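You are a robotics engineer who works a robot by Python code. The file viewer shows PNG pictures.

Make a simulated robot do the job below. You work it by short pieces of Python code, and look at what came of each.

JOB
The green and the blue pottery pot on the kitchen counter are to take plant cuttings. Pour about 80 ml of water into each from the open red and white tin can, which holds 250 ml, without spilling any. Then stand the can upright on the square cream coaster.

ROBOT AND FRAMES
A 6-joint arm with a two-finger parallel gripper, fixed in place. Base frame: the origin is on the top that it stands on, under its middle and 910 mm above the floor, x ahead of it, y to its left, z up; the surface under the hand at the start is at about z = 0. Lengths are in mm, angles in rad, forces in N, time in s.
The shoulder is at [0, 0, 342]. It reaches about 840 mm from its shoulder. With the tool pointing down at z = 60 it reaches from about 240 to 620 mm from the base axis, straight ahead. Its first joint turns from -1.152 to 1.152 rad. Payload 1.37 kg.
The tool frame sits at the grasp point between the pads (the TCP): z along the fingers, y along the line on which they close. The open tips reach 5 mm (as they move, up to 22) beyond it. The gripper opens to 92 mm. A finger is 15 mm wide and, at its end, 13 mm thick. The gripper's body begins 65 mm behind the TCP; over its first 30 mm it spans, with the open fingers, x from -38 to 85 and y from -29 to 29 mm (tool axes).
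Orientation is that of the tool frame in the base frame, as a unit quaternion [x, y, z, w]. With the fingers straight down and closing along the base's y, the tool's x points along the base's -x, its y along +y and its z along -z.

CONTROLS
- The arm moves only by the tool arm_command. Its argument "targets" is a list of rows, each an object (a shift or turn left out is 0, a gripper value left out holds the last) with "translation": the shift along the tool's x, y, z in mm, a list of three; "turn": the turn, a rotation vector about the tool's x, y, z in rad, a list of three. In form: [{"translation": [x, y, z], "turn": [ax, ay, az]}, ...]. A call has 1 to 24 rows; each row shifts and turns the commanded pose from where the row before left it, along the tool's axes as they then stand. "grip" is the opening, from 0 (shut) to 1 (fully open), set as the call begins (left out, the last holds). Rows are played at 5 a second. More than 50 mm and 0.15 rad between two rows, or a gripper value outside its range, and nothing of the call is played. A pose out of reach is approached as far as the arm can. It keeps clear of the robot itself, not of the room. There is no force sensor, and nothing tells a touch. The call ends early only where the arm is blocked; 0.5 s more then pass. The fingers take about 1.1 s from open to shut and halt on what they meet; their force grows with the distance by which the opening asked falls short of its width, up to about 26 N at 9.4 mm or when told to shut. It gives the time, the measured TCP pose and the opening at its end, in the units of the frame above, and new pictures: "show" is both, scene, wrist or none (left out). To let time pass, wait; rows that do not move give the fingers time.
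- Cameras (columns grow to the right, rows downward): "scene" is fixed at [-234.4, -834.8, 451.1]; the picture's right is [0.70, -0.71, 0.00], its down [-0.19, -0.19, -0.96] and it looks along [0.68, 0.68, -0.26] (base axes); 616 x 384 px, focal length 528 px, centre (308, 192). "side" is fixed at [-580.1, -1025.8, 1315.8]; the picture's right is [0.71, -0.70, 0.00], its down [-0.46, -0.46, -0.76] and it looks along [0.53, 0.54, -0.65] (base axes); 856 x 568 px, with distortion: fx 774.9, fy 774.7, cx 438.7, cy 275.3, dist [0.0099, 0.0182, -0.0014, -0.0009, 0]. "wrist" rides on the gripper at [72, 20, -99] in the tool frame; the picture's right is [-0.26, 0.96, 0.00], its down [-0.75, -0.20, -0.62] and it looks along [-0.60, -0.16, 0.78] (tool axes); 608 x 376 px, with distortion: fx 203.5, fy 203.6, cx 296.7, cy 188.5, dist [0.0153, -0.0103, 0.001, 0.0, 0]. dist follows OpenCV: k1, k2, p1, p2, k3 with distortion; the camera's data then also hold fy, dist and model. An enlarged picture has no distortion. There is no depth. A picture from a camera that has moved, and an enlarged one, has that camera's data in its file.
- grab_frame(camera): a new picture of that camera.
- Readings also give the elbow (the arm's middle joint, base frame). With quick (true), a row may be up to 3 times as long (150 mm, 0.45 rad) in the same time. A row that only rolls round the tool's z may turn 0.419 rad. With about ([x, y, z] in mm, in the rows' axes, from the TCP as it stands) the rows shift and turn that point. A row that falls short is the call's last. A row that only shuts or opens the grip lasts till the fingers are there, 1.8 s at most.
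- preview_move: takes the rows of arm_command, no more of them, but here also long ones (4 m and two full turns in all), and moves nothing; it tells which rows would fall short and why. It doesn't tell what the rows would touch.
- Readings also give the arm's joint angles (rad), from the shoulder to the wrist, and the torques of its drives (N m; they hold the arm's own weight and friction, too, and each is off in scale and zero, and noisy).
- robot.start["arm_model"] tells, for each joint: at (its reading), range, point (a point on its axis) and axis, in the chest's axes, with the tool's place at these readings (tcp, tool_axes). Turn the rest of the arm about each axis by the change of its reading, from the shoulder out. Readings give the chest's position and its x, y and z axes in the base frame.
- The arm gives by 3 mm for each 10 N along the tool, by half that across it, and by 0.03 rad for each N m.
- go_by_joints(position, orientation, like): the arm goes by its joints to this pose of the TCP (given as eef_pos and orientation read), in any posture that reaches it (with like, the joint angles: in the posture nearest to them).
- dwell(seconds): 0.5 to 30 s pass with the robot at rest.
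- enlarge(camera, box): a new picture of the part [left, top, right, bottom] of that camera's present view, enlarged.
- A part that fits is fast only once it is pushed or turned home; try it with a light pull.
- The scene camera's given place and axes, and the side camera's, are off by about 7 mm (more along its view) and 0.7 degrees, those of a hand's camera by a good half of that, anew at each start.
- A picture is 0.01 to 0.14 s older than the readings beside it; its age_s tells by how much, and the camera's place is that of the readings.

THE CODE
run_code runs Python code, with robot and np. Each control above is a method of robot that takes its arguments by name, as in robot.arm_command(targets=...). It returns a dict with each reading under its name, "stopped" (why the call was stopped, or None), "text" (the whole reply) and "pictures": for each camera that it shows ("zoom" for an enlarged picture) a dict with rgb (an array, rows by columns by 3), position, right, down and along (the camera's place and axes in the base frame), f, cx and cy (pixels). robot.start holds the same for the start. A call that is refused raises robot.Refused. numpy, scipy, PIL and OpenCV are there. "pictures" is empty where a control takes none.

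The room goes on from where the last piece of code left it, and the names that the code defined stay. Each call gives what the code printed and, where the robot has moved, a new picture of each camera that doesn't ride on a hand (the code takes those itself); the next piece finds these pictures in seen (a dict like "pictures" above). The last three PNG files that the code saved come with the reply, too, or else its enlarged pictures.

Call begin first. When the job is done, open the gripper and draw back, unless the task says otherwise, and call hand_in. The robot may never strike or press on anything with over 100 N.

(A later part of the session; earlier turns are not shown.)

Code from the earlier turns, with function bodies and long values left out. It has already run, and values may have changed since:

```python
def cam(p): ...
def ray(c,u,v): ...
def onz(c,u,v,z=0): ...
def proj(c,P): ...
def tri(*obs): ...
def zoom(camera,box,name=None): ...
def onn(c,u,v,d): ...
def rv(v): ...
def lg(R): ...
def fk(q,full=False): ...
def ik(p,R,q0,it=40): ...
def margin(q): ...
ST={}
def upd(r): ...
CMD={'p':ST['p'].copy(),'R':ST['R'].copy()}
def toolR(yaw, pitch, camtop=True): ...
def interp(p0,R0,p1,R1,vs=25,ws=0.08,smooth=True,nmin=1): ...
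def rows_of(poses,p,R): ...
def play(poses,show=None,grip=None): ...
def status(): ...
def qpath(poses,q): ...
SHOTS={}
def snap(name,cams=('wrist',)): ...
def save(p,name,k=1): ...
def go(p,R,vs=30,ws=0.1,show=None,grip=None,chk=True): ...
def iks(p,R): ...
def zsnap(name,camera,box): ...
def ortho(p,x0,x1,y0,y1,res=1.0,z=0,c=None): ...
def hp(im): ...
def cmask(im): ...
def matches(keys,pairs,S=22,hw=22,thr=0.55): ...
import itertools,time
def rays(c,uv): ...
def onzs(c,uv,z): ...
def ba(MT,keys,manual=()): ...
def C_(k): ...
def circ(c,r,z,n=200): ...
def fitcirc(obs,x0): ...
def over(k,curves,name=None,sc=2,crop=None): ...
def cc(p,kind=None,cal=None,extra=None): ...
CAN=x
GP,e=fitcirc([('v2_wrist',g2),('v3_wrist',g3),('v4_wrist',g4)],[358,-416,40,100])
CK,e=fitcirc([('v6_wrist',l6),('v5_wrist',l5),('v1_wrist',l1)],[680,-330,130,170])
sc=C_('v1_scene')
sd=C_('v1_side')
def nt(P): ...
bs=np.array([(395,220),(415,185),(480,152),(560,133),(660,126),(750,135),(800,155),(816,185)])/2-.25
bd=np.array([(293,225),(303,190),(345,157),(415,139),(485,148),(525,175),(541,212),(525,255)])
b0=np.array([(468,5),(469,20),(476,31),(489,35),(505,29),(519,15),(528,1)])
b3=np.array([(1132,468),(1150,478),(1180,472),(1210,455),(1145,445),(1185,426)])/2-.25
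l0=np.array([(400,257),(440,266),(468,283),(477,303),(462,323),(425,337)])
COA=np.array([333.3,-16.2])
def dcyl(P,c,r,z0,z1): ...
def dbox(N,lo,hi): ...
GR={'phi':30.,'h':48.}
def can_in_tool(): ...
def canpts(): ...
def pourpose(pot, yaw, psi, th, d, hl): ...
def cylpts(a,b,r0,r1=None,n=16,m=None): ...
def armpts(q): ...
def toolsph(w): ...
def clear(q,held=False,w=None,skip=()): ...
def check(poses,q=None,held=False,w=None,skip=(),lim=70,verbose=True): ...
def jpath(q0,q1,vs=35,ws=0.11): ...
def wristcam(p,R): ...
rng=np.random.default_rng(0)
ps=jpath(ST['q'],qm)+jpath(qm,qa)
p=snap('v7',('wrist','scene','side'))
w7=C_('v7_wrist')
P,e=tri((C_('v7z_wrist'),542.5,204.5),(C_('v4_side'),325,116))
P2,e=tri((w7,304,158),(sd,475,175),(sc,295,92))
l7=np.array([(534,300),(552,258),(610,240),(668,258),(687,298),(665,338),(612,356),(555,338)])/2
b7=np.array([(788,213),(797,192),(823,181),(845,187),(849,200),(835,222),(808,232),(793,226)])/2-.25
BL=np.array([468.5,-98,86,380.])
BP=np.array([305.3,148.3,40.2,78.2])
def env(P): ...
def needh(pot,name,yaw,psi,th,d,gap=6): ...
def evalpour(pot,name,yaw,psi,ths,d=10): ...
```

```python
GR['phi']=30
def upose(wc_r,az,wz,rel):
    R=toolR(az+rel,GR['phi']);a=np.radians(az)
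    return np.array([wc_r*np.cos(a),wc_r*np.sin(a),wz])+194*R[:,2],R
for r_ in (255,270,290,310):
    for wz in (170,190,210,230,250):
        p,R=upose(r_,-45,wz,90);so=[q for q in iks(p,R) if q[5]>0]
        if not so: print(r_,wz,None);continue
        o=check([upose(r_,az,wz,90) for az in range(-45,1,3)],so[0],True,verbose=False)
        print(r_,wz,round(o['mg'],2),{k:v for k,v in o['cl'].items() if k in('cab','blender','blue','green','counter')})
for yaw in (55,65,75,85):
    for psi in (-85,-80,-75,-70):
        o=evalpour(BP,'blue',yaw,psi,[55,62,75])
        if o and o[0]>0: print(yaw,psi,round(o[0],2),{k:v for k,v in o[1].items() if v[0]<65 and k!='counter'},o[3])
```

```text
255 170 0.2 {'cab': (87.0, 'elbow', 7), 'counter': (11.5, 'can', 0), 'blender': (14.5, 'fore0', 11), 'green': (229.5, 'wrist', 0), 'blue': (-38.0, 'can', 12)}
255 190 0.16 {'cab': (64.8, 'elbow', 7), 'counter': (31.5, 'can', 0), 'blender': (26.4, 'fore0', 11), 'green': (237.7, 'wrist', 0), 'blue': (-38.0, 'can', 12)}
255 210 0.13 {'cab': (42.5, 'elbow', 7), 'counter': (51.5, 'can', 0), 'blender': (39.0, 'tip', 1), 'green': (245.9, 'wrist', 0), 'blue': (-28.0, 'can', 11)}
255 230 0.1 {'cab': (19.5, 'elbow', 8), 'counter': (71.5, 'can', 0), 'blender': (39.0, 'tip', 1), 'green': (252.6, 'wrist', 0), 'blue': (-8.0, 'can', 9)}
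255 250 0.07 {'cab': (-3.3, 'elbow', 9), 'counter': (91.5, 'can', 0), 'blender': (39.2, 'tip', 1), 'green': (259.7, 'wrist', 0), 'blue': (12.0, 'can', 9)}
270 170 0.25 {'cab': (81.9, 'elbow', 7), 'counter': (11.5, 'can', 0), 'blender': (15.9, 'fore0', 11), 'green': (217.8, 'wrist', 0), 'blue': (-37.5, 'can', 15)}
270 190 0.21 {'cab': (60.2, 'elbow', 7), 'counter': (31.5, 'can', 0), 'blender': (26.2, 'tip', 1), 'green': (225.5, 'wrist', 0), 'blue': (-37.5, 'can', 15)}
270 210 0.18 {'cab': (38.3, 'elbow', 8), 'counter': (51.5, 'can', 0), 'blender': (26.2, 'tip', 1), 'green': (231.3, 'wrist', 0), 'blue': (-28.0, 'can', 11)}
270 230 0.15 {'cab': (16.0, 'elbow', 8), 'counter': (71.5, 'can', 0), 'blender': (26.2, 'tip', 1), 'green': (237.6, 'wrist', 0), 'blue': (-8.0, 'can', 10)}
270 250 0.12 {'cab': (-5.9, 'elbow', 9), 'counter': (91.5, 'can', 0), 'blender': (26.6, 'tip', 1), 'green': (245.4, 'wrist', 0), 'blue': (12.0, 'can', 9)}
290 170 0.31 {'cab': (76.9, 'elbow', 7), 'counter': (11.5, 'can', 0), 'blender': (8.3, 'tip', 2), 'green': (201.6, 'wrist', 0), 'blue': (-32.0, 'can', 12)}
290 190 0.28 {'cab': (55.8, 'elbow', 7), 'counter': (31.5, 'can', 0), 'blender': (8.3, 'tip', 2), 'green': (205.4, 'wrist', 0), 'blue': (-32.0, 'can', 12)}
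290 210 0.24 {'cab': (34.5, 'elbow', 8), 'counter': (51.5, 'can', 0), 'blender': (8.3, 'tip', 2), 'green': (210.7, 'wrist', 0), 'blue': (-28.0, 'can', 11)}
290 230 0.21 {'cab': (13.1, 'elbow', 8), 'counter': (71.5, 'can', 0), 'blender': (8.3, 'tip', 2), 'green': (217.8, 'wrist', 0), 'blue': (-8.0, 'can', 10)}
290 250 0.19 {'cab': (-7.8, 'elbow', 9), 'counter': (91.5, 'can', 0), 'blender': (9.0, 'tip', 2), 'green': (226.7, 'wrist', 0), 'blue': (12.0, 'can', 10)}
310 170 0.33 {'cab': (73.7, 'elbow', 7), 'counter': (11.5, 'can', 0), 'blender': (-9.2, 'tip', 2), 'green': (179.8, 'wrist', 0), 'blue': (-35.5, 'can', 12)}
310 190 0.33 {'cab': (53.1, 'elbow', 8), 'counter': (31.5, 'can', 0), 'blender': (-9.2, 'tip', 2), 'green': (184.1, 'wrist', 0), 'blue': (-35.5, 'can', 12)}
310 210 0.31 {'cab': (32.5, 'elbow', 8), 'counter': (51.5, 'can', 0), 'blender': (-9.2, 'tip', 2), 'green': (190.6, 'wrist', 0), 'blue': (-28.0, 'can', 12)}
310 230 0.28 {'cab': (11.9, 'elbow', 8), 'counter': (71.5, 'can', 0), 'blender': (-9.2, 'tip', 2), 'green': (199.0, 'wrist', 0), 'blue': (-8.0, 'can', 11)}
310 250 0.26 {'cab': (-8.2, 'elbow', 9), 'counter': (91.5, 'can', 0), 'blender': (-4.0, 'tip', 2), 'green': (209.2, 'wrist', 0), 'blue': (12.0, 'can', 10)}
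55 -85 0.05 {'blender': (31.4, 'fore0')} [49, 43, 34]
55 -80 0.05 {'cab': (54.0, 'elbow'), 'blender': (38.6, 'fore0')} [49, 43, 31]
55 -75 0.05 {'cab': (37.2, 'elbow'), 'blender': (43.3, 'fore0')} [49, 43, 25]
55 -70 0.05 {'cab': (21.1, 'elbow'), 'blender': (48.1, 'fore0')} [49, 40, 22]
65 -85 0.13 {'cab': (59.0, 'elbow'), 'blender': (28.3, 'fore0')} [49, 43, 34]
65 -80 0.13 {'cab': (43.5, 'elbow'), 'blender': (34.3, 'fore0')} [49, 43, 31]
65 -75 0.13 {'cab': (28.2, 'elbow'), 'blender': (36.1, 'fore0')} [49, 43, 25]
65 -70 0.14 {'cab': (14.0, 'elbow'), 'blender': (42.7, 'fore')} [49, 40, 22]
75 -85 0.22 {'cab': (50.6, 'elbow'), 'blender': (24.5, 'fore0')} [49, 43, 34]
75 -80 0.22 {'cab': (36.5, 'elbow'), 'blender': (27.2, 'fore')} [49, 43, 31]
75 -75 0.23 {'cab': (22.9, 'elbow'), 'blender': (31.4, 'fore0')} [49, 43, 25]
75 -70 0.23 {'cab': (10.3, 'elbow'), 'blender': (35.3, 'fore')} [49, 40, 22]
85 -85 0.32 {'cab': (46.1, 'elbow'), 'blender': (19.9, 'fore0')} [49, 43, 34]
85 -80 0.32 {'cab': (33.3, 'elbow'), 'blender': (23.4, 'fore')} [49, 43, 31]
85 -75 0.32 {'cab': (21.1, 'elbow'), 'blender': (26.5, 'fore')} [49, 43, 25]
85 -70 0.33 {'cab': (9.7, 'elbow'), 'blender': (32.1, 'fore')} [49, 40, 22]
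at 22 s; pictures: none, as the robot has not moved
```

```python
for yaw in (-50,-40,-30,-20):
    for psi in (30,45,60,80):
        o=evalpour(GP,'green',yaw,psi,[45,52,64])
        if o and o[0]>0: print('G',yaw,psi,round(o[0],2),{k:v for k,v in o[1].items() if v[0]<65 and k!='counter'},o[3],o[2][0],o[2][-1])
for yaw in (70,80,90):
    for psi in (75,80,85,90):
        o=evalpour(BP,'blue',yaw,psi,[55,62,75])
        if o and o[0]>0: print('B',yaw,psi,round(o[0],2),{k:v for k,v in o[1].items() if v[0]<65 and k!='counter'},o[3],o[2][-1])
for yaw in (-15,-10,-5,0):
    for q in iks([CAN[0],CAN[1],62],toolR(yaw,30)):
        if q[5]>0: print(yaw,q,{k:v for k,v in clear(q).items() if v[0]<60})
```

```text
G -50 30 0.31 {'mast': (41.7, 'upper')} [43, 34, 22] [ 0.812  0.859  0.     1.911 -1.593  0.314 -1.745] [ 0.757  0.935  0.     1.678 -0.842  0.64  -2.583]
G -50 45 0.31 {'mast': (43.6, 'upper')} [43, 34, 22] [ 0.802  0.893  0.     1.951 -2.045  0.479 -1.38 ] [ 0.728  0.953  0.     1.779 -1.4    0.654 -2.135]
G -50 60 0.31 {'mast': (42.2, 'upper')} [55, 46, 22] [ 0.809  0.913  0.     1.993 -2.325  0.674 -1.181] [ 0.726  0.999  0.     1.873 -1.927  0.795 -1.694]
G -50 80 0.25 {'mast': (36.0, 'upper')} [58, 52, 40] [ 0.841  1.002  0.     2.004 -2.614  0.975 -0.978] [ 0.773  1.058  0.     1.957 -2.409  1.113 -1.333]
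G -40 30 0.25 {'mast': (32.0, 'upper')} [43, 34, 22] [ 0.867  0.856  0.     1.921 -1.88   0.234 -1.669] [ 0.787  0.921  0.     1.719 -0.958  0.544 -2.658]
G -40 45 0.25 {'mast': (32.8, 'upper')} [43, 34, 22] [ 0.864  0.89   0.     1.963 -2.369  0.43  -1.271] [ 0.769  0.939  0.     1.828 -1.641  0.57  -2.083]
G -40 60 0.24 {'mast': (30.7, 'upper')} [55, 46, 22] [ 0.878  0.911  0.     2.001 -2.624  0.645 -1.103] [ 0.782  0.988  0.     1.917 -2.208  0.76  -1.614]
G -30 30 0.2 {'mast': (22.6, 'upper')} [43, 34, 22] [ 0.922  0.86   0.     1.909 -2.256  0.157 -1.505] [ 0.821  0.912  0.     1.746 -1.073  0.452 -2.736]
G -30 45 0.15 {'mast': (21.6, 'upper')} [43, 34, 22] [ 0.926  0.893  0.     1.951 -2.715  0.384 -1.142] [ 0.816  0.93   0.     1.857 -1.91   0.496 -2.012]
B 70 80 0.03 {'cab': (53.6, 'elbow'), 'blender': (54.5, 'elbow')} [49, 43, 31] [-0.074  1.24   0.     2.54   2.647  1.859 -1.723]
B 70 85 0.07 {'blender': (40.6, 'fore0')} [49, 43, 34] [-0.032  1.263  0.     2.496  2.514  1.875 -1.738]
B 70 90 0.12 {'blender': (28.8, 'fore0')} [49, 46, 37] [-0.     1.283  0.     2.446  2.392  1.884 -1.734]
B 80 75 0.06 {'cab': (31.2, 'elbow'), 'blender': (56.1, 'fore0')} [49, 43, 25] [-0.038  1.184  0.     2.51   2.555  1.675 -1.779]
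B 80 80 0.09 {'cab': (43.2, 'elbow'), 'blender': (44.1, 'fore0')} [49, 43, 31] [ 0.001  1.198  0.     2.471  2.428  1.69  -1.774]
B 80 85 0.14 {'cab': (54.7, 'elbow'), 'blender': (32.5, 'fore0')} [49, 43, 34] [ 0.029  1.222  0.     2.421  2.309  1.706 -1.755]
B 80 90 0.2 {'wall': (61.1, 'can'), 'blender': (24.0, 'fore0')} [49, 46, 37] [ 0.049  1.244  0.     2.367  2.201  1.722 -1.721]
B 90 75 0.13 {'cab': (24.5, 'elbow'), 'blender': (47.3, 'fore0')} [49, 43, 25] [ 0.016  1.149  0.     2.432  2.353  1.52  -1.792]
B 90 80 0.18 {'cab': (36.3, 'elbow'), 'wall': (61.1, 'can'), 'blender': (37.9, 'fore0')} [49, 43, 31] [ 0.043  1.164  0.     2.388  2.235  1.54  -1.758]
B 90 85 0.23 {'cab': (48.1, 'elbow'), 'wall': (54.0, 'can'), 'blender': (29.6, 'fore0')} [49, 43, 34] [ 0.061  1.19   0.     2.335  2.125  1.565 -1.714]
B 90 90 0.29 {'cab': (59.7, 'elbow'), 'wall': (47.6, 'can'), 'blender': (23.3, 'fore0')} [49, 46, 37] [ 0.071  1.216  0.     2.278  2.026  1.595 -1.661]
-15 [0.837 1.47  0.    0.937 1.98  0.539 0.789] {'counter': (50.5, 'tip'), 'cooker': (0.7, 'tip'), 'green': (16.7, 'wrist'), 'mast': (48.2, 'upper'), 'can': (6.1, 'link')}
-10 [0.858 1.499 0.    0.862 1.796 0.595 0.915] {'counter': (50.5, 'tip'), 'cooker': (5.3, 'tip'), 'green': (15.8, 'wrist'), 'mast': (45.5, 'upper'), 'can': (6.1, 'link')}
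-5 [0.876 1.536 0.    0.765 1.626 0.663 1.034] {'counter': (50.5, 'tip'), 'cooker': (9.8, 'tip'), 'green': (15.6, 'wrist'), 'mast': (43.0, 'upper'), 'can': (6.1, 'link')}
0 [0.893 1.588 0.    0.633 1.469 0.745 1.154] {'counter': (50.5, 'tip'), 'cooker': (14.3, 'tip'), 'green': (18.2, 'wrist'), 'mast': (40.1, 'upper'), 'can': (6.1, 'link')}
at 22 s; pictures: none, as the robot has not moved
```

```python
for yaw in (-65,-55,-45,-35,-25):
    for psi in (-80,-60,-45,-20,0,20):
        o=evalpour(GP,'green',yaw,psi,[45,52,64])
        if o and o[0]>0: print('G',yaw,psi,round(o[0],2),{k:v for k,v in o[1].items() if v[0]<65 and k!='counter'},o[3],o[2][0][4:],o[2][-1][4:])
```

```text
G -65 -60 0.06 {'mast': (25.7, 'upper')} [55, 46, 22] [2.805 0.625 1.055] [2.379 0.744 1.569]
G -65 -45 0.19 {'mast': (21.5, 'upper')} [43, 34, 22] [2.575 0.402 1.196] [1.802 0.525 2.041]
G -65 0 0.14 {'mast': (37.9, 'upper')} [43, 34, 22] [-0.404  0.224 -2.413] [ 0.032  0.709 -2.866]
G -65 20 0.36 {'mast': (50.0, 'upper')} [43, 34, 22] [-0.982  0.373 -1.98 ] [-0.43   0.781 -2.617]
G -55 -80 0.09 {'mast': (24.0, 'upper')} [58, 52, 40] [2.776 0.966 0.956] [2.568 1.113 1.308]
G -55 -60 0.15 {'mast': (16.5, 'upper')} [55, 46, 22] [2.506 0.657 1.133] [2.097 0.773 1.644]
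G -55 -45 0.14 {'mast': (13.4, 'upper')} [43, 34, 22] [2.239 0.449 1.315] [1.543 0.601 2.105]
G -55 -20 0.11 {'mast': (22.2, 'upper')} [43, 34, 22] [1.218 0.187 2.181] [0.558 0.624 2.895]
G -55 20 0.26 {'mast': (43.6, 'upper')} [43, 34, 22] [-1.11   0.282 -2.058] [-0.494  0.706 -2.746]
G -45 -80 0.14 {'mast': (13.0, 'upper')} [58, 52, 40] [2.507 0.979 0.994] [2.305 1.113 1.353]
G -45 -60 0.1 {'mast': (8.1, 'upper')} [55, 46, 22] [2.207 0.687 1.213] [1.819 0.814 1.727]
G -45 -45 0.1 {'mast': (6.9, 'upper')} [43, 34, 22] [1.922 0.502 1.418] [1.312 0.69  2.148]
G -45 -20 0.17 {'mast': (18.1, 'upper')} [43, 34, 22] [1.123 0.273 2.065] [0.5   0.698 2.759]
G -45 20 0.12 {'mast': (34.8, 'upper')} [43, 34, 22] [-1.209  0.196 -2.168] [-0.552  0.632 -2.881]
G -35 -80 0.07 {'mast': (3.1, 'upper')} [58, 52, 40] [2.234 0.985 1.049] [2.042 1.118 1.419]
G -35 -60 0.05 {'mast': (1.0, 'upper')} [55, 46, 22] [1.911 0.725 1.301] [1.557 0.874 1.809]
G -35 -45 0.07 {'mast': (2.5, 'upper')} [43, 34, 22] [1.626 0.566 1.509] [1.111 0.791 2.17 ]
G -35 -20 0.15 {'mast': (14.0, 'upper')} [43, 34, 22] [0.996 0.364 1.986] [0.437 0.773 2.63 ]
G -35 0 0.12 {'mast': (21.3, 'upper')} [43, 34, 22] [0.388 0.218 2.451] [-0.03   0.709  2.884]
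G -25 -80 0.02 {'mast': (-1.7, 'upper')} [58, 52, 40] [1.96  1.    1.125] [1.787 1.142 1.504]
G -25 -60 0.02 {'mast': (-4.0, 'upper')} [55, 46, 22] [1.628 0.781 1.392] [1.321 0.958 1.879]
G -25 -45 0.05 {'mast': (-1.2, 'upper')} [43, 34, 22] [1.36  0.647 1.581] [0.938 0.903 2.17 ]
G -25 -20 0.11 {'mast': (8.4, 'upper')} [43, 34, 22] [0.866 0.46  1.916] [0.371 0.849 2.504]
G -25 0 0.14 {'mast': (14.4, 'upper')} [43, 34, 22] [0.496 0.283 2.138] [-0.049  0.715  2.706]
at 22 s; pictures: none, as the robot has not moved
```

```python
print(tri((sc,62,72),(sd,343,292)),tri((sc,18,72),(sd,324,304)))
_env3=env
def env(P):
    E=_env3(P)
    E['mast']=np.minimum.reduce([dbox(P,[-65,-230,130],[22,-188,455]),dbox(P,[-55,-245,120],[25,-80,205]),dbox(P,[-70,-560,400],[45,-195,520]),dbox(P,[-90,-560,400],[90,-400,720])]);return E
def param_path(fun,a,b,vs=18,ws=0.07,smooth=True):
    a=np.array(a,float);b=np.array(b,float)
    for n in range(2,400):
        u=np.linspace(0,1,n+1)
        if smooth:u=3*u*u-2*u**3
        ps=[fun(*(a+(b-a)*x)) for x in u]
        if all(np.linalg.norm(x[0]-y[0])<vs and np.linalg.norm(lg(x[1].T@y[1]))<ws for x,y in zip(ps,ps[1:])): return ps[1:]
def upright(x,y,zb,yaw):
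    # the can's axis at x,y, its bottom at zb
    A=GR.get('A',can_in_tool());c=GR.get('c',A@np.array([0,0,GR['h']]))
    R=rv([0,0,np.radians(yaw)])@A.T
    return np.array([x,y,zb+110])-R@c,R
def as_up(pot,yaw,psi,d,hl):
    a=np.radians(yaw+psi);return (pot[0]-(d+36.5)*np.cos(a),pot[1]-(d+36.5)*np.sin(a),pot[3]+hl-110,yaw)
def chain(fun,W,**k): return sum([param_path(fun,a,b,**k) for a,b in zip(W,W[1:])],[])
PG=-70;PB=82
fg=lambda yaw,th,d,hl:pourpose(GP,yaw,PG,th,d,hl)
fb=lambda yaw,th,d,hl:pourpose(BP,yaw,PB,th,d,hl)
qg=[q for q in iks([CAN[0],CAN[1],62],toolR(0,30)) if q[5]>0][0]
G0=(-22,0,40,125)
W1=[(CAN[0],CAN[1],0,0),(CAN[0]-5,CAN[1]-2,25,0),(CAN[0]-40,CAN[1],115,-8),as_up(GP,G0[0],PG,*G0[2:])]
print('lift');o=check(chain(upright,W1),qg,True)
WG=[G0,(-52,42,14,66),(-55,51,10,52),(-57,64,10,40)]
print('green');o=check(chain(fg,WG),o['q'],True);qq=ik(*fg(*G0),o['q'])[0];print(qq)
B0=(78,0,75,75)
W2=[as_up(GP,G0[0],PG,*G0[2:]),(345,-270,70,15),(310,-130,48,40),(315,-10,48,60),as_up(BP,B0[0],PB,*B0[2:])]
print(W2)
print('transit');o=check(chain(upright,W2),qq,True)
WB=[B0,(82,30,40,68),(85,55,12,50),(85,62,10,43),(85,74,10,32)]
print('blue');o=check(chain(fb,WB),o['q'],True)
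for yaw in (40,50,60,70):
    for q in iks(*upright(COA[0],COA[1],2,yaw)):
        if q[5]>0: print(yaw,q,round(margin(q),2),{k:v for k,v in clear(q,True,w=92).items() if v[0]<60})
```

```text
(array([  -9.926, -236.978,  433.584]), [1.8, 1.8]) (array([ -53.413, -239.51 ,  435.498]), [1.0, 1.0])
lift
n 26 margin 0.18 ikerr 0.0000 maxdq 0.09 minj6 0.66 {'counter': (13.0, 'can', 0), 'cooker': (6.3, 'can', 0), 'green': (14.3, 'can', 24), 'mast': (37.3, 'upper', 22)} qend [0.938 0.878 0.    2.182 2.56  0.978 0.052]
green
n 29 margin 0.18 ikerr 0.0000 maxdq 0.08 minj6 0.80 {'green': (7.2, 'tip', 23), 'mast': (37.5, 'upper', 0)} qend [0.932 0.993 0.    1.965 2.404 0.923 1.451]
[0.938 0.878 0.    2.182 2.56  0.978 0.052]
[(np.float64(362.03762838867067), np.float64(-344.04899134460993), np.float64(110.29489539823288), -22), (345, -270, 70, 15), (310, -130, 48, 40), (315, -10, 48, 60), (np.float64(410.0757272176288), np.float64(110.16475401918794), np.float64(43.19999999999999), 78)]
transit
n 50 margin 0.07 ikerr 0.0000 maxdq 0.08 minj6 0.98 {'cab': (37.5, 'elbow', 42), 'counter': (43.7, 'can', 49), 'blender': (-3.5, 'wrist', 49), 'green': (12.3, 'can', 2), 'blue': (16.3, 'can', 45), 'mast': (16.7, 'upper', 13)} qend [0.143 1.088 0.    1.993 1.602 1.044 0.07 ]
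blue
n 29 margin 0.16 ikerr 0.0000 maxdq 0.10 minj6 1.03 {'cab': (23.3, 'elbow', 11), 'wall': (64.9, 'can', 16), 'counter': (42.9, 'can', 3), 'blender': (-2.4, 'wrist', 0), 'blue': (7.2, 'fing', 26)} qend [ 0.037  1.187  0.     2.408  2.281  1.606 -1.742]
40 [ 0.545  1.263  0.     2.391  2.107  1.267 -0.508] 0.17 {'counter': (2.5, 'can'), 'blender': (12.8, 'tip'), 'blue': (59.9, 'tip')}
50 [ 0.572  1.231  0.     2.306  1.9    1.138 -0.434] 0.26 {'counter': (2.5, 'can'), 'blender': (10.9, 'tip')}
60 [ 0.575  1.21   0.     2.213  1.681  1.056 -0.325] 0.35 {'counter': (2.5, 'can'), 'blender': (8.5, 'fing')}
70 [ 0.563  1.2    0.     2.117  1.46   1.019 -0.201] 0.45 {'counter': (2.5, 'can'), 'blender': (4.5, 'fing')}
at 22 s; pictures: none, as the robot has not moved
```

```python
def env(P):
    E=_env3(P)
    E['mast']=np.minimum.reduce([dbox(P,[-70,-260,130],[12,-205,460]),dbox(P,[-60,-275,120],[20,-80,205]),dbox(P,[-80,-580,400],[35,-215,520]),dbox(P,[-100,-580,400],[80,-400,720])]);return E
def tpose(x,y,z,yaw,th,psi):
    R=pourpose(BP,yaw,psi,th,0,0)[1];return np.array([x,y,z],float),R
def score(W,psi,q0,n=4):
    q=q0;ds=[]
    for a,b in zip(W,W[1:]):
        for u in np.arange(1,n+1)/n:
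            p,R=tpose(*(np.array(a)*(1-u)+np.array(b)*u),psi);q,e=ik(p,R,q)
            if e>1e-3: return -999
            cl=clear(q,True)
            ds+= [cl['cab'][0],cl['blender'][0],cl['blue'][0]*2.5+15,cl['counter'][0]*1.5,cl['wall'][0],margin(q)*350]
    ds=np.array(ds);return -4*np.log(np.exp(-ds/4).sum())
E_=fb(85,55,12,52);print(E_[0])
S_=[310,-130,110,42,0]
q0=[q for q in iks(*tpose(*S_,PB)) if q[5]>0][0]
X=np.array([[320,-10,105,55,0],[375,85,115,62,10],[385,105,120,74,35]],float)
def full(X): return [S_]+[list(x) for x in X]+[list(E_[0])+[85,55]]
bs_=score(full(X),PB,q0);print(bs_);t0=time.time();sg=1
while time.time()-t0<50:
    Y=X+rng.normal(size=X.shape)*[6,6,5,3,4]*sg*(rng.random(X.shape)<0.35);Y[:,4]=np.clip(Y[:,4],0,50);Y[0,4]=0
    s_=score(full(Y),PB,q0)
    if s_>bs_: X,bs_=Y,s_
print(X,bs_)
ft=lambda *a:tpose(*a,PB)
o=check(chain(ft,full(X)),q0,True)
```

```text
[375.703 132.046 132.567]
17.967228015105654
[[231.527 -37.285 113.606  77.909   0.   ]
 [296.183  11.546 101.432  67.092   2.575]
 [413.644 111.253 115.762  61.401  50.   ]] 32.91432351882114
n 48 margin 0.13 ikerr 0.0000 maxdq 0.11 minj6 0.91 {'cab': (40.2, 'elbow', 47), 'wall': (65.8, 'can', 46), 'counter': (36.3, 'can', 26), 'blender': (31.1, 'tip', 0), 'blue': (9.6, 'tip', 47), 'mast': (60.2, 'upper', 0)} qend [ 0.055  1.077  0.     2.371  2.202  1.347 -1.341]
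at 22 s; pictures: none, as the robot has not moved
```

```python
Rg=toolR(0,30);Pg=np.array([CAN[0],CAN[1],62.])
pre=Pg-90*Rg[:,2]+[0,0,70]
qp=[q for q in iks(pre,Rg) if q[5]>0][0];print(pre,qp)
qm=np.array([0.82,0.45,0,1.55,0.3,1.1,-0.9])
ps=jpath(ST['q'],qm)+jpath(qm,qp);o=check(ps)
if o['minc']>25 and o['mg']>0.05:
    play(ps);status();p=snap('v8',('wrist','scene','side'));save(p,'a.png',2)
```

```text
[ 466.81 -467.43  177.  ] [1.002 1.155 0.    1.235 1.57  0.818 0.909]
n 58 margin 0.11 ikerr 0.0000 maxdq 0.08 minj6 0.82 {'cab': (27.5, 'fing', 0), 'mast': (43.8, 'upper', 56)} qend [1.002 1.155 0.    1.235 1.57  0.818 0.909]
t 35.2 p [ 464.8 -468.4  176.9] err [-2.01 -0.97 -0.1 ] rot err deg [ 0.115 -0.001 -0.198] q [1.005 1.152 0.    1.241 1.569 0.817 0.909] open 92.1
at 35 s; pictures: scene, side, a.png
```

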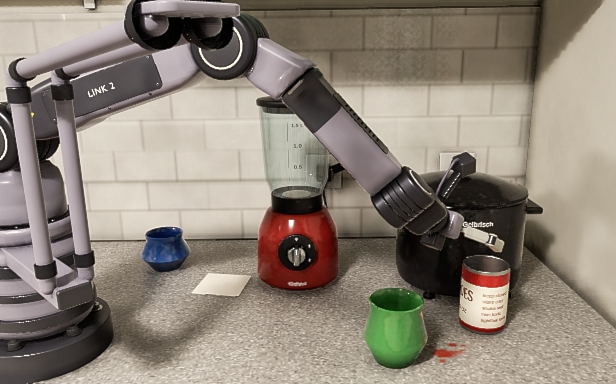

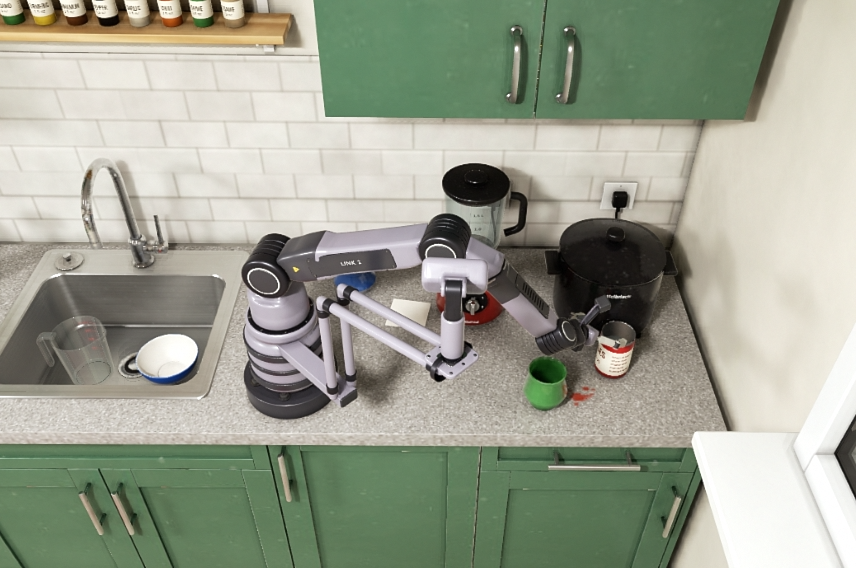

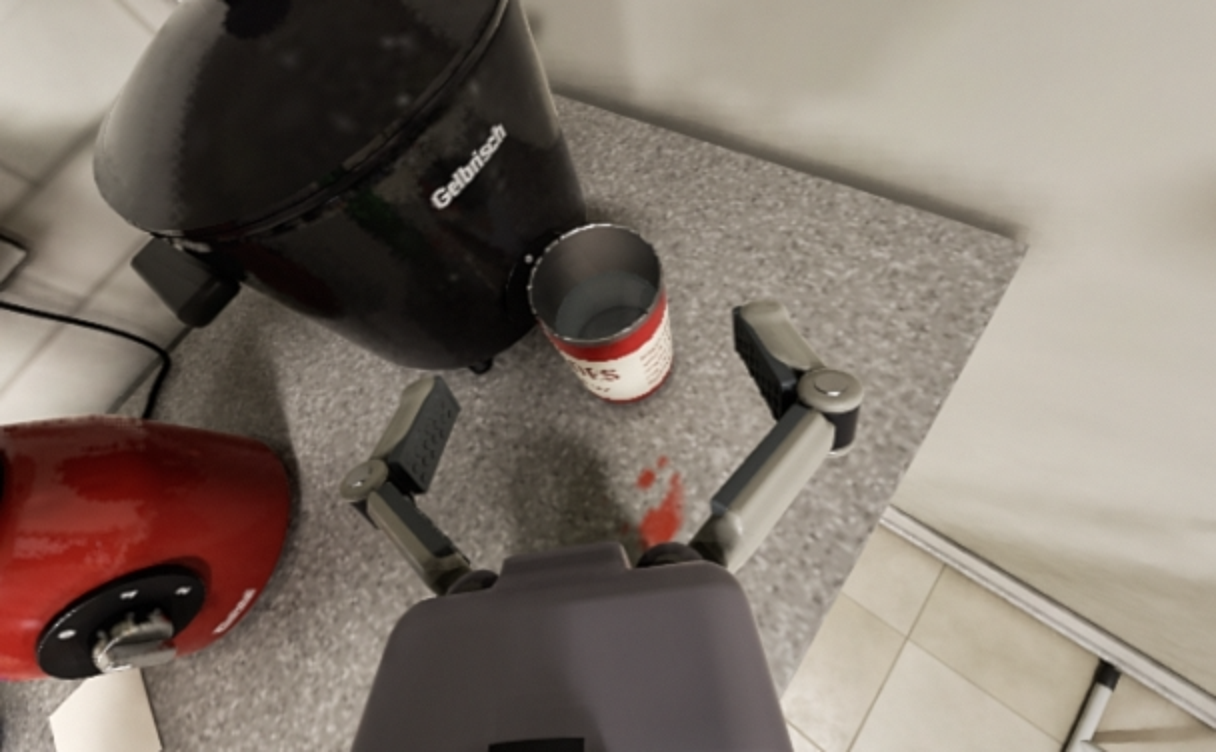

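```python
CMD['p']=CMD['p']+np.array([-1.3,-0.4,0]);CMD['R']=rv(np.radians([0.1,-0.03,-0.2]))@CMD['R']
ps=interp(CMD['p'],CMD['R'],Pg-55*Rg[:,2]+[0,0,8],Rg,15,0.05);o=check(ps)
play(ps);status();p=snap('v9',('wrist','scene','side'))
over('v9_wrist',[circ(CAN,CAN[2],CAN[3],60),circ(CAN,35.6,64.7,60)],'a.png')
zsnap('v9z','scene',[350,180,550,370]);save(SHOTS['v9z_scene'],'b.png',2)
```

```text
n 9 margin 0.11 ikerr 0.0000 maxdq 0.04 minj6 0.79 {'cooker': (63.4, 'tip', 8), 'green': (18.5, 'body', 8), 'mast': (43.7, 'upper', 0), 'can': (21.1, 'tip', 8)} qend [0.958 1.38  0.    1.013 1.606 0.788 0.903]
t 37.2 p [ 496.8 -467.    97.2] err [-0.321  0.43  -0.3  ] rot err deg [ 0.115 -0.001 -0.198] q [0.956 1.377 0.    1.018 1.607 0.784 0.904] open 92.1
at 37 s; pictures: scene, side, a.png, b.png
```

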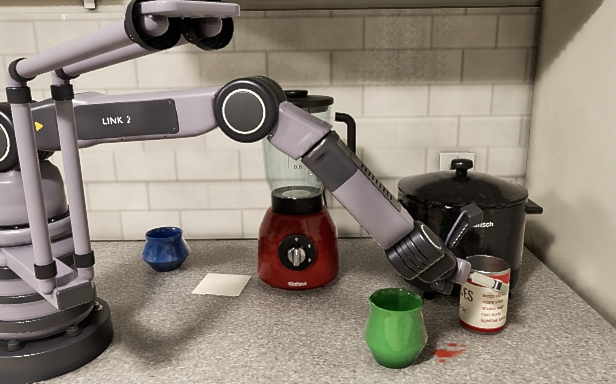

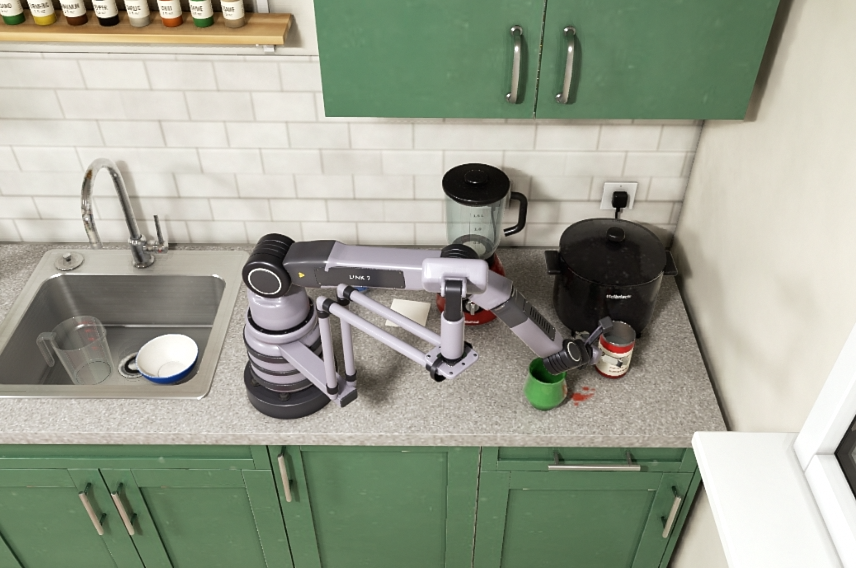

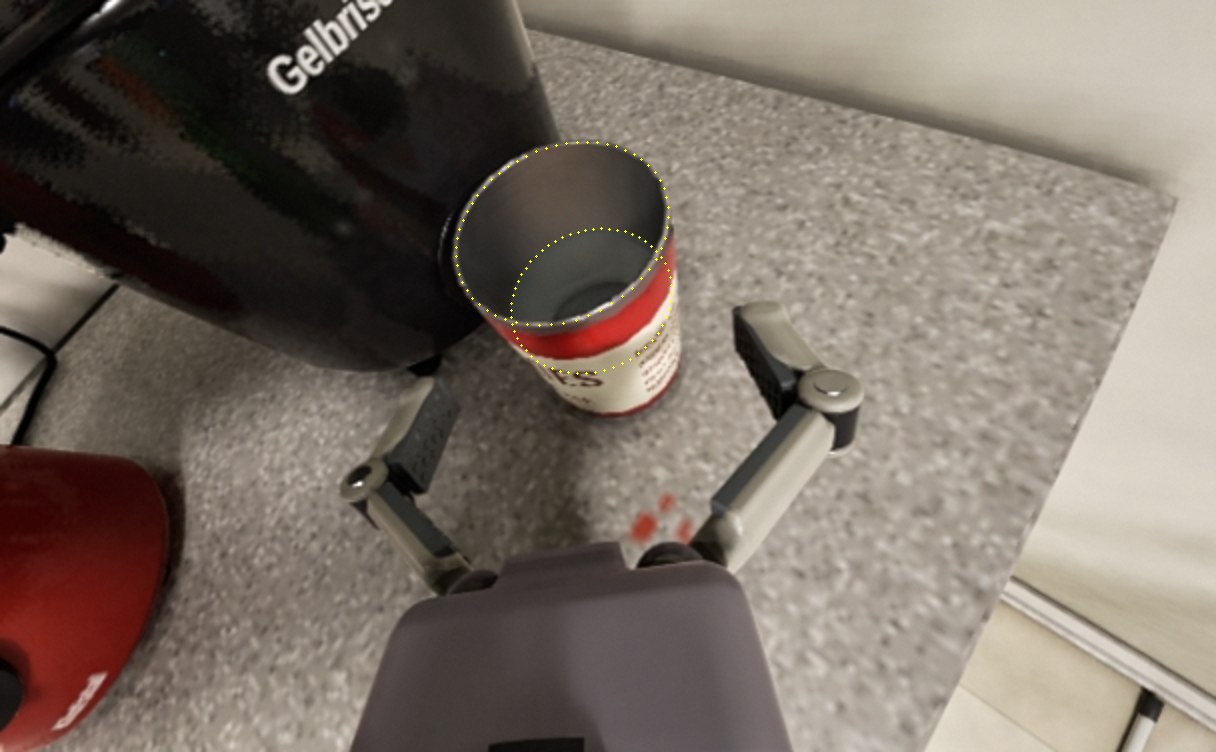

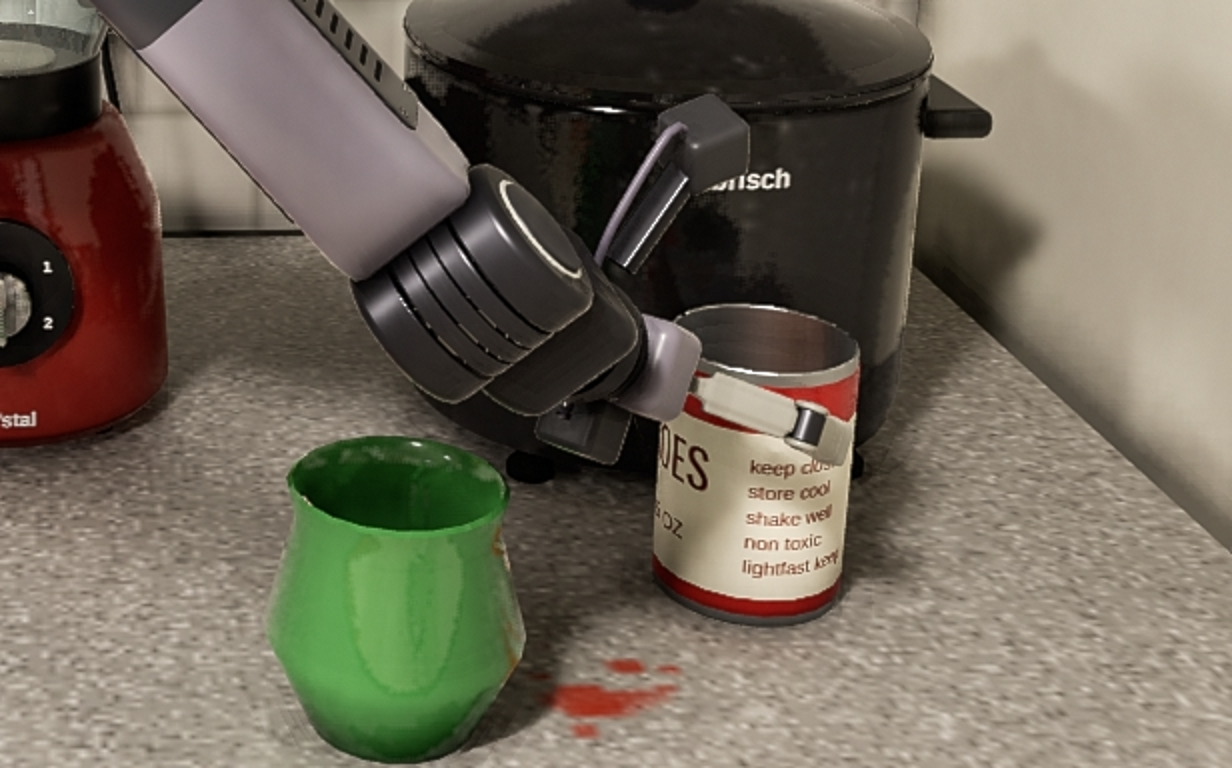

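```python
ps=interp(CMD['p'],CMD['R'],Pg,Rg,9,0.05);o=check(ps)
play(ps);status();p=snap('v10',('wrist','scene','side'))
over('v10_wrist',[circ(CAN,CAN[2],CAN[3],60),circ(CAN,35.6,64.7,60)],'a.png')
zsnap('v10z','scene',[350,180,550,370]);save(SHOTS['v10z_scene'],'b.png',2)
zsnap('v10z','side',[520,290,680,410]);save(SHOTS['v10z_side'],'c.png')
```

```text
n 10 margin 0.16 ikerr 0.0000 maxdq 0.06 minj6 0.74 {'counter': (50.5, 'tip', 9), 'cooker': (14.3, 'tip', 9), 'green': (18.2, 'wrist', 9), 'mast': (60.4, 'upper', 0), 'can': (6.0, 'tip', 7)} qend [0.893 1.588 0.    0.633 1.469 0.745 1.154]
t 39.6 p [ 544.7 -468.7   62.2] err [-0.052 -1.27   0.2  ] rot err deg [ 0.057 -0.001 -0.099] q [0.892 1.585 0.    0.639 1.47  0.742 1.154] open 92.1
at 40 s; pictures: scene, side, a.png, b.png, c.png
```

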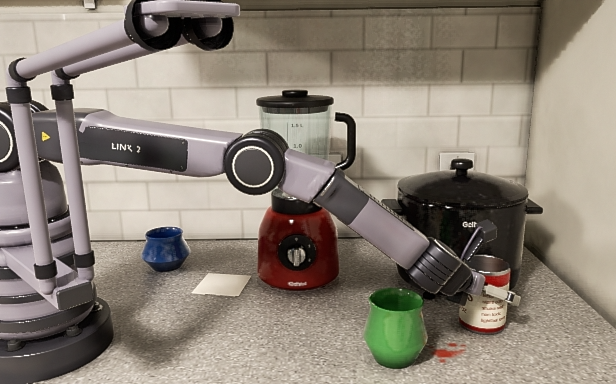

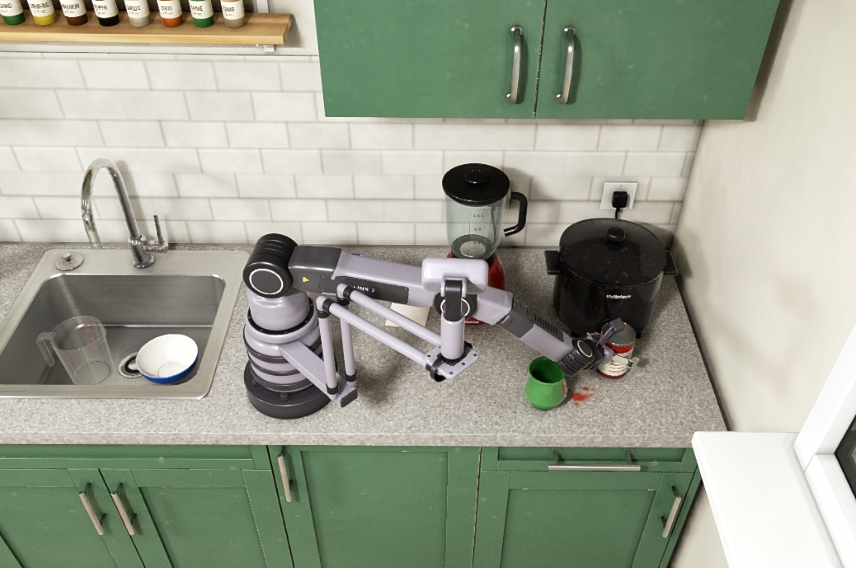

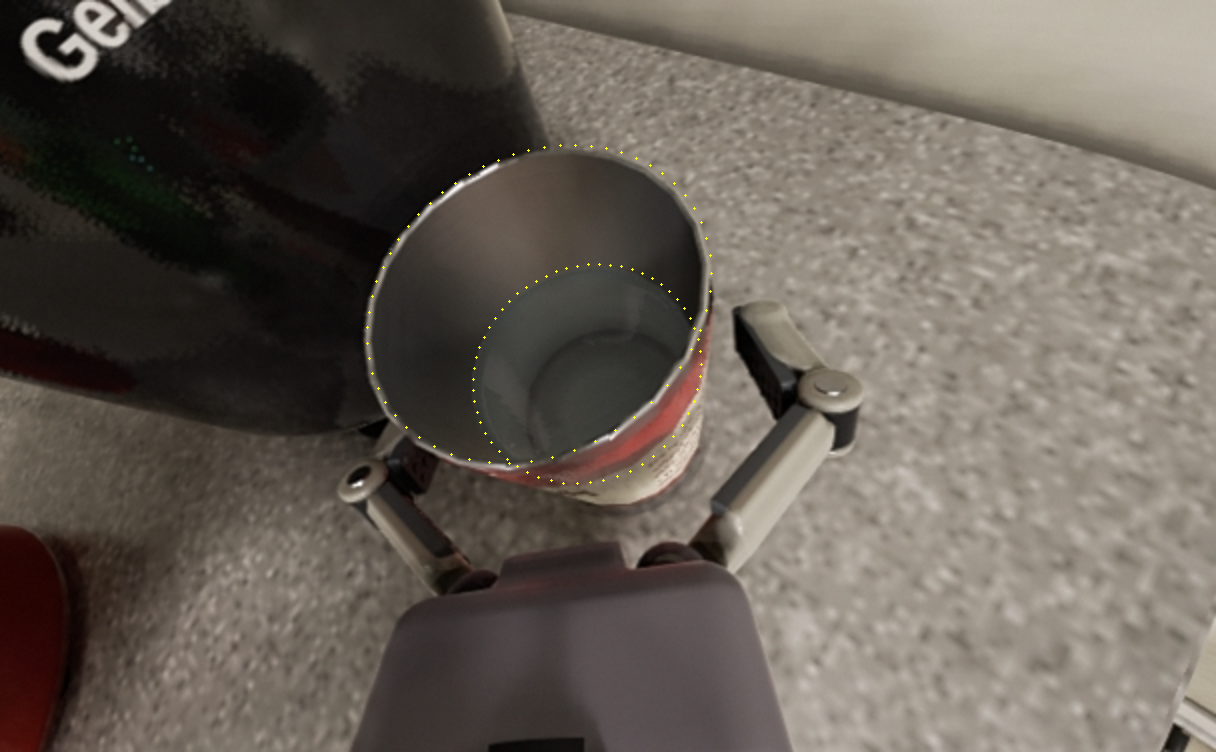

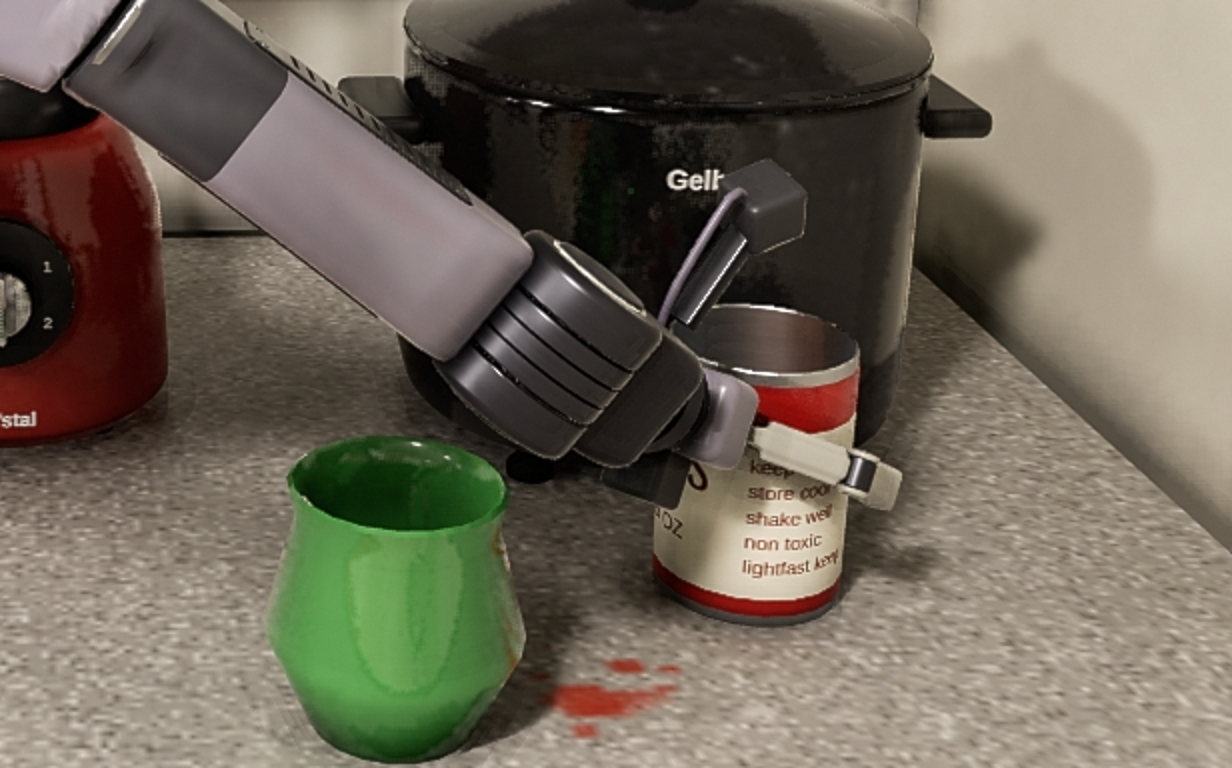

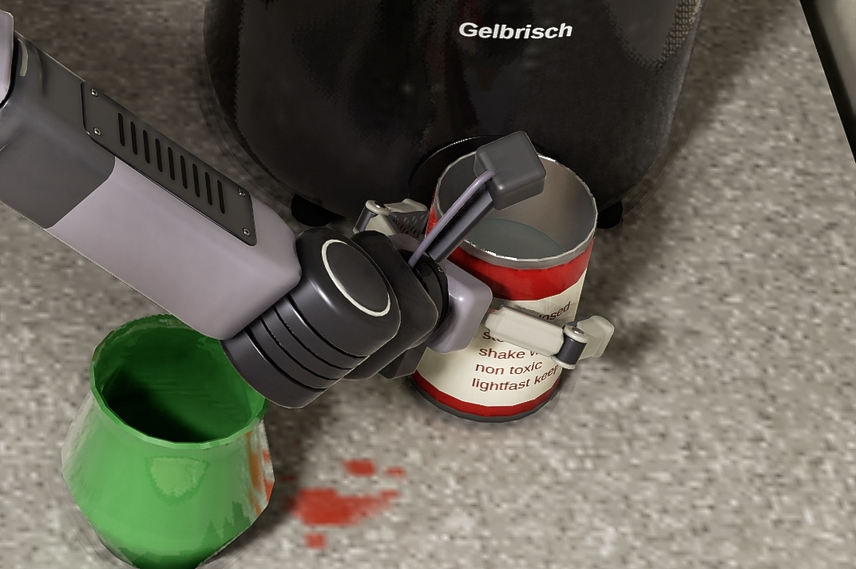

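```python
BOX=[160,55,400,255]
zsnap('v10z','wrist',BOX)
Z=[{'translation':[0,0,0],'turn':[0,0,0]}]
play([(CMD['p']+[0,0.6,0],CMD['R'])],grip=0.86);status()
upd(robot.arm_command(targets=Z*2,grip=0.77));status()
upd(robot.arm_command(targets=Z*2,grip=0.0));status()
p=snap('v11',('wrist','scene','side'));save(p,'a.png',2)
save(zsnap('v11z','wrist',BOX),'b.png',2)
save(zsnap('v11z','scene',[430,220,540,340]),'c.png',2)
```

```text
t 40.4 p [ 545.4 -468.4   61. ] err [ 0.648 -1.57  -1.   ] rot err deg [ 0.057 -0.001 -0.099] q [0.892 1.585 0.    0.641 1.471 0.74  1.152] open 78.7
t 41.2 p [ 545.4 -468.4   61.1] err [ 0.648 -1.57  -0.9  ] rot err deg [ 0.057 -0.001 -0.099] q [0.892 1.585 0.    0.641 1.471 0.74  1.152] open 73.5
t 42.0 p [ 544.5 -467.3   61.9] err [-0.252 -0.47  -0.1  ] rot err deg [ 0.057 -0.001 -0.099] q [0.892 1.58  0.    0.651 1.478 0.74  1.143] open 73.5
at 42 s; pictures: scene, side, a.png, b.png, c.png
```

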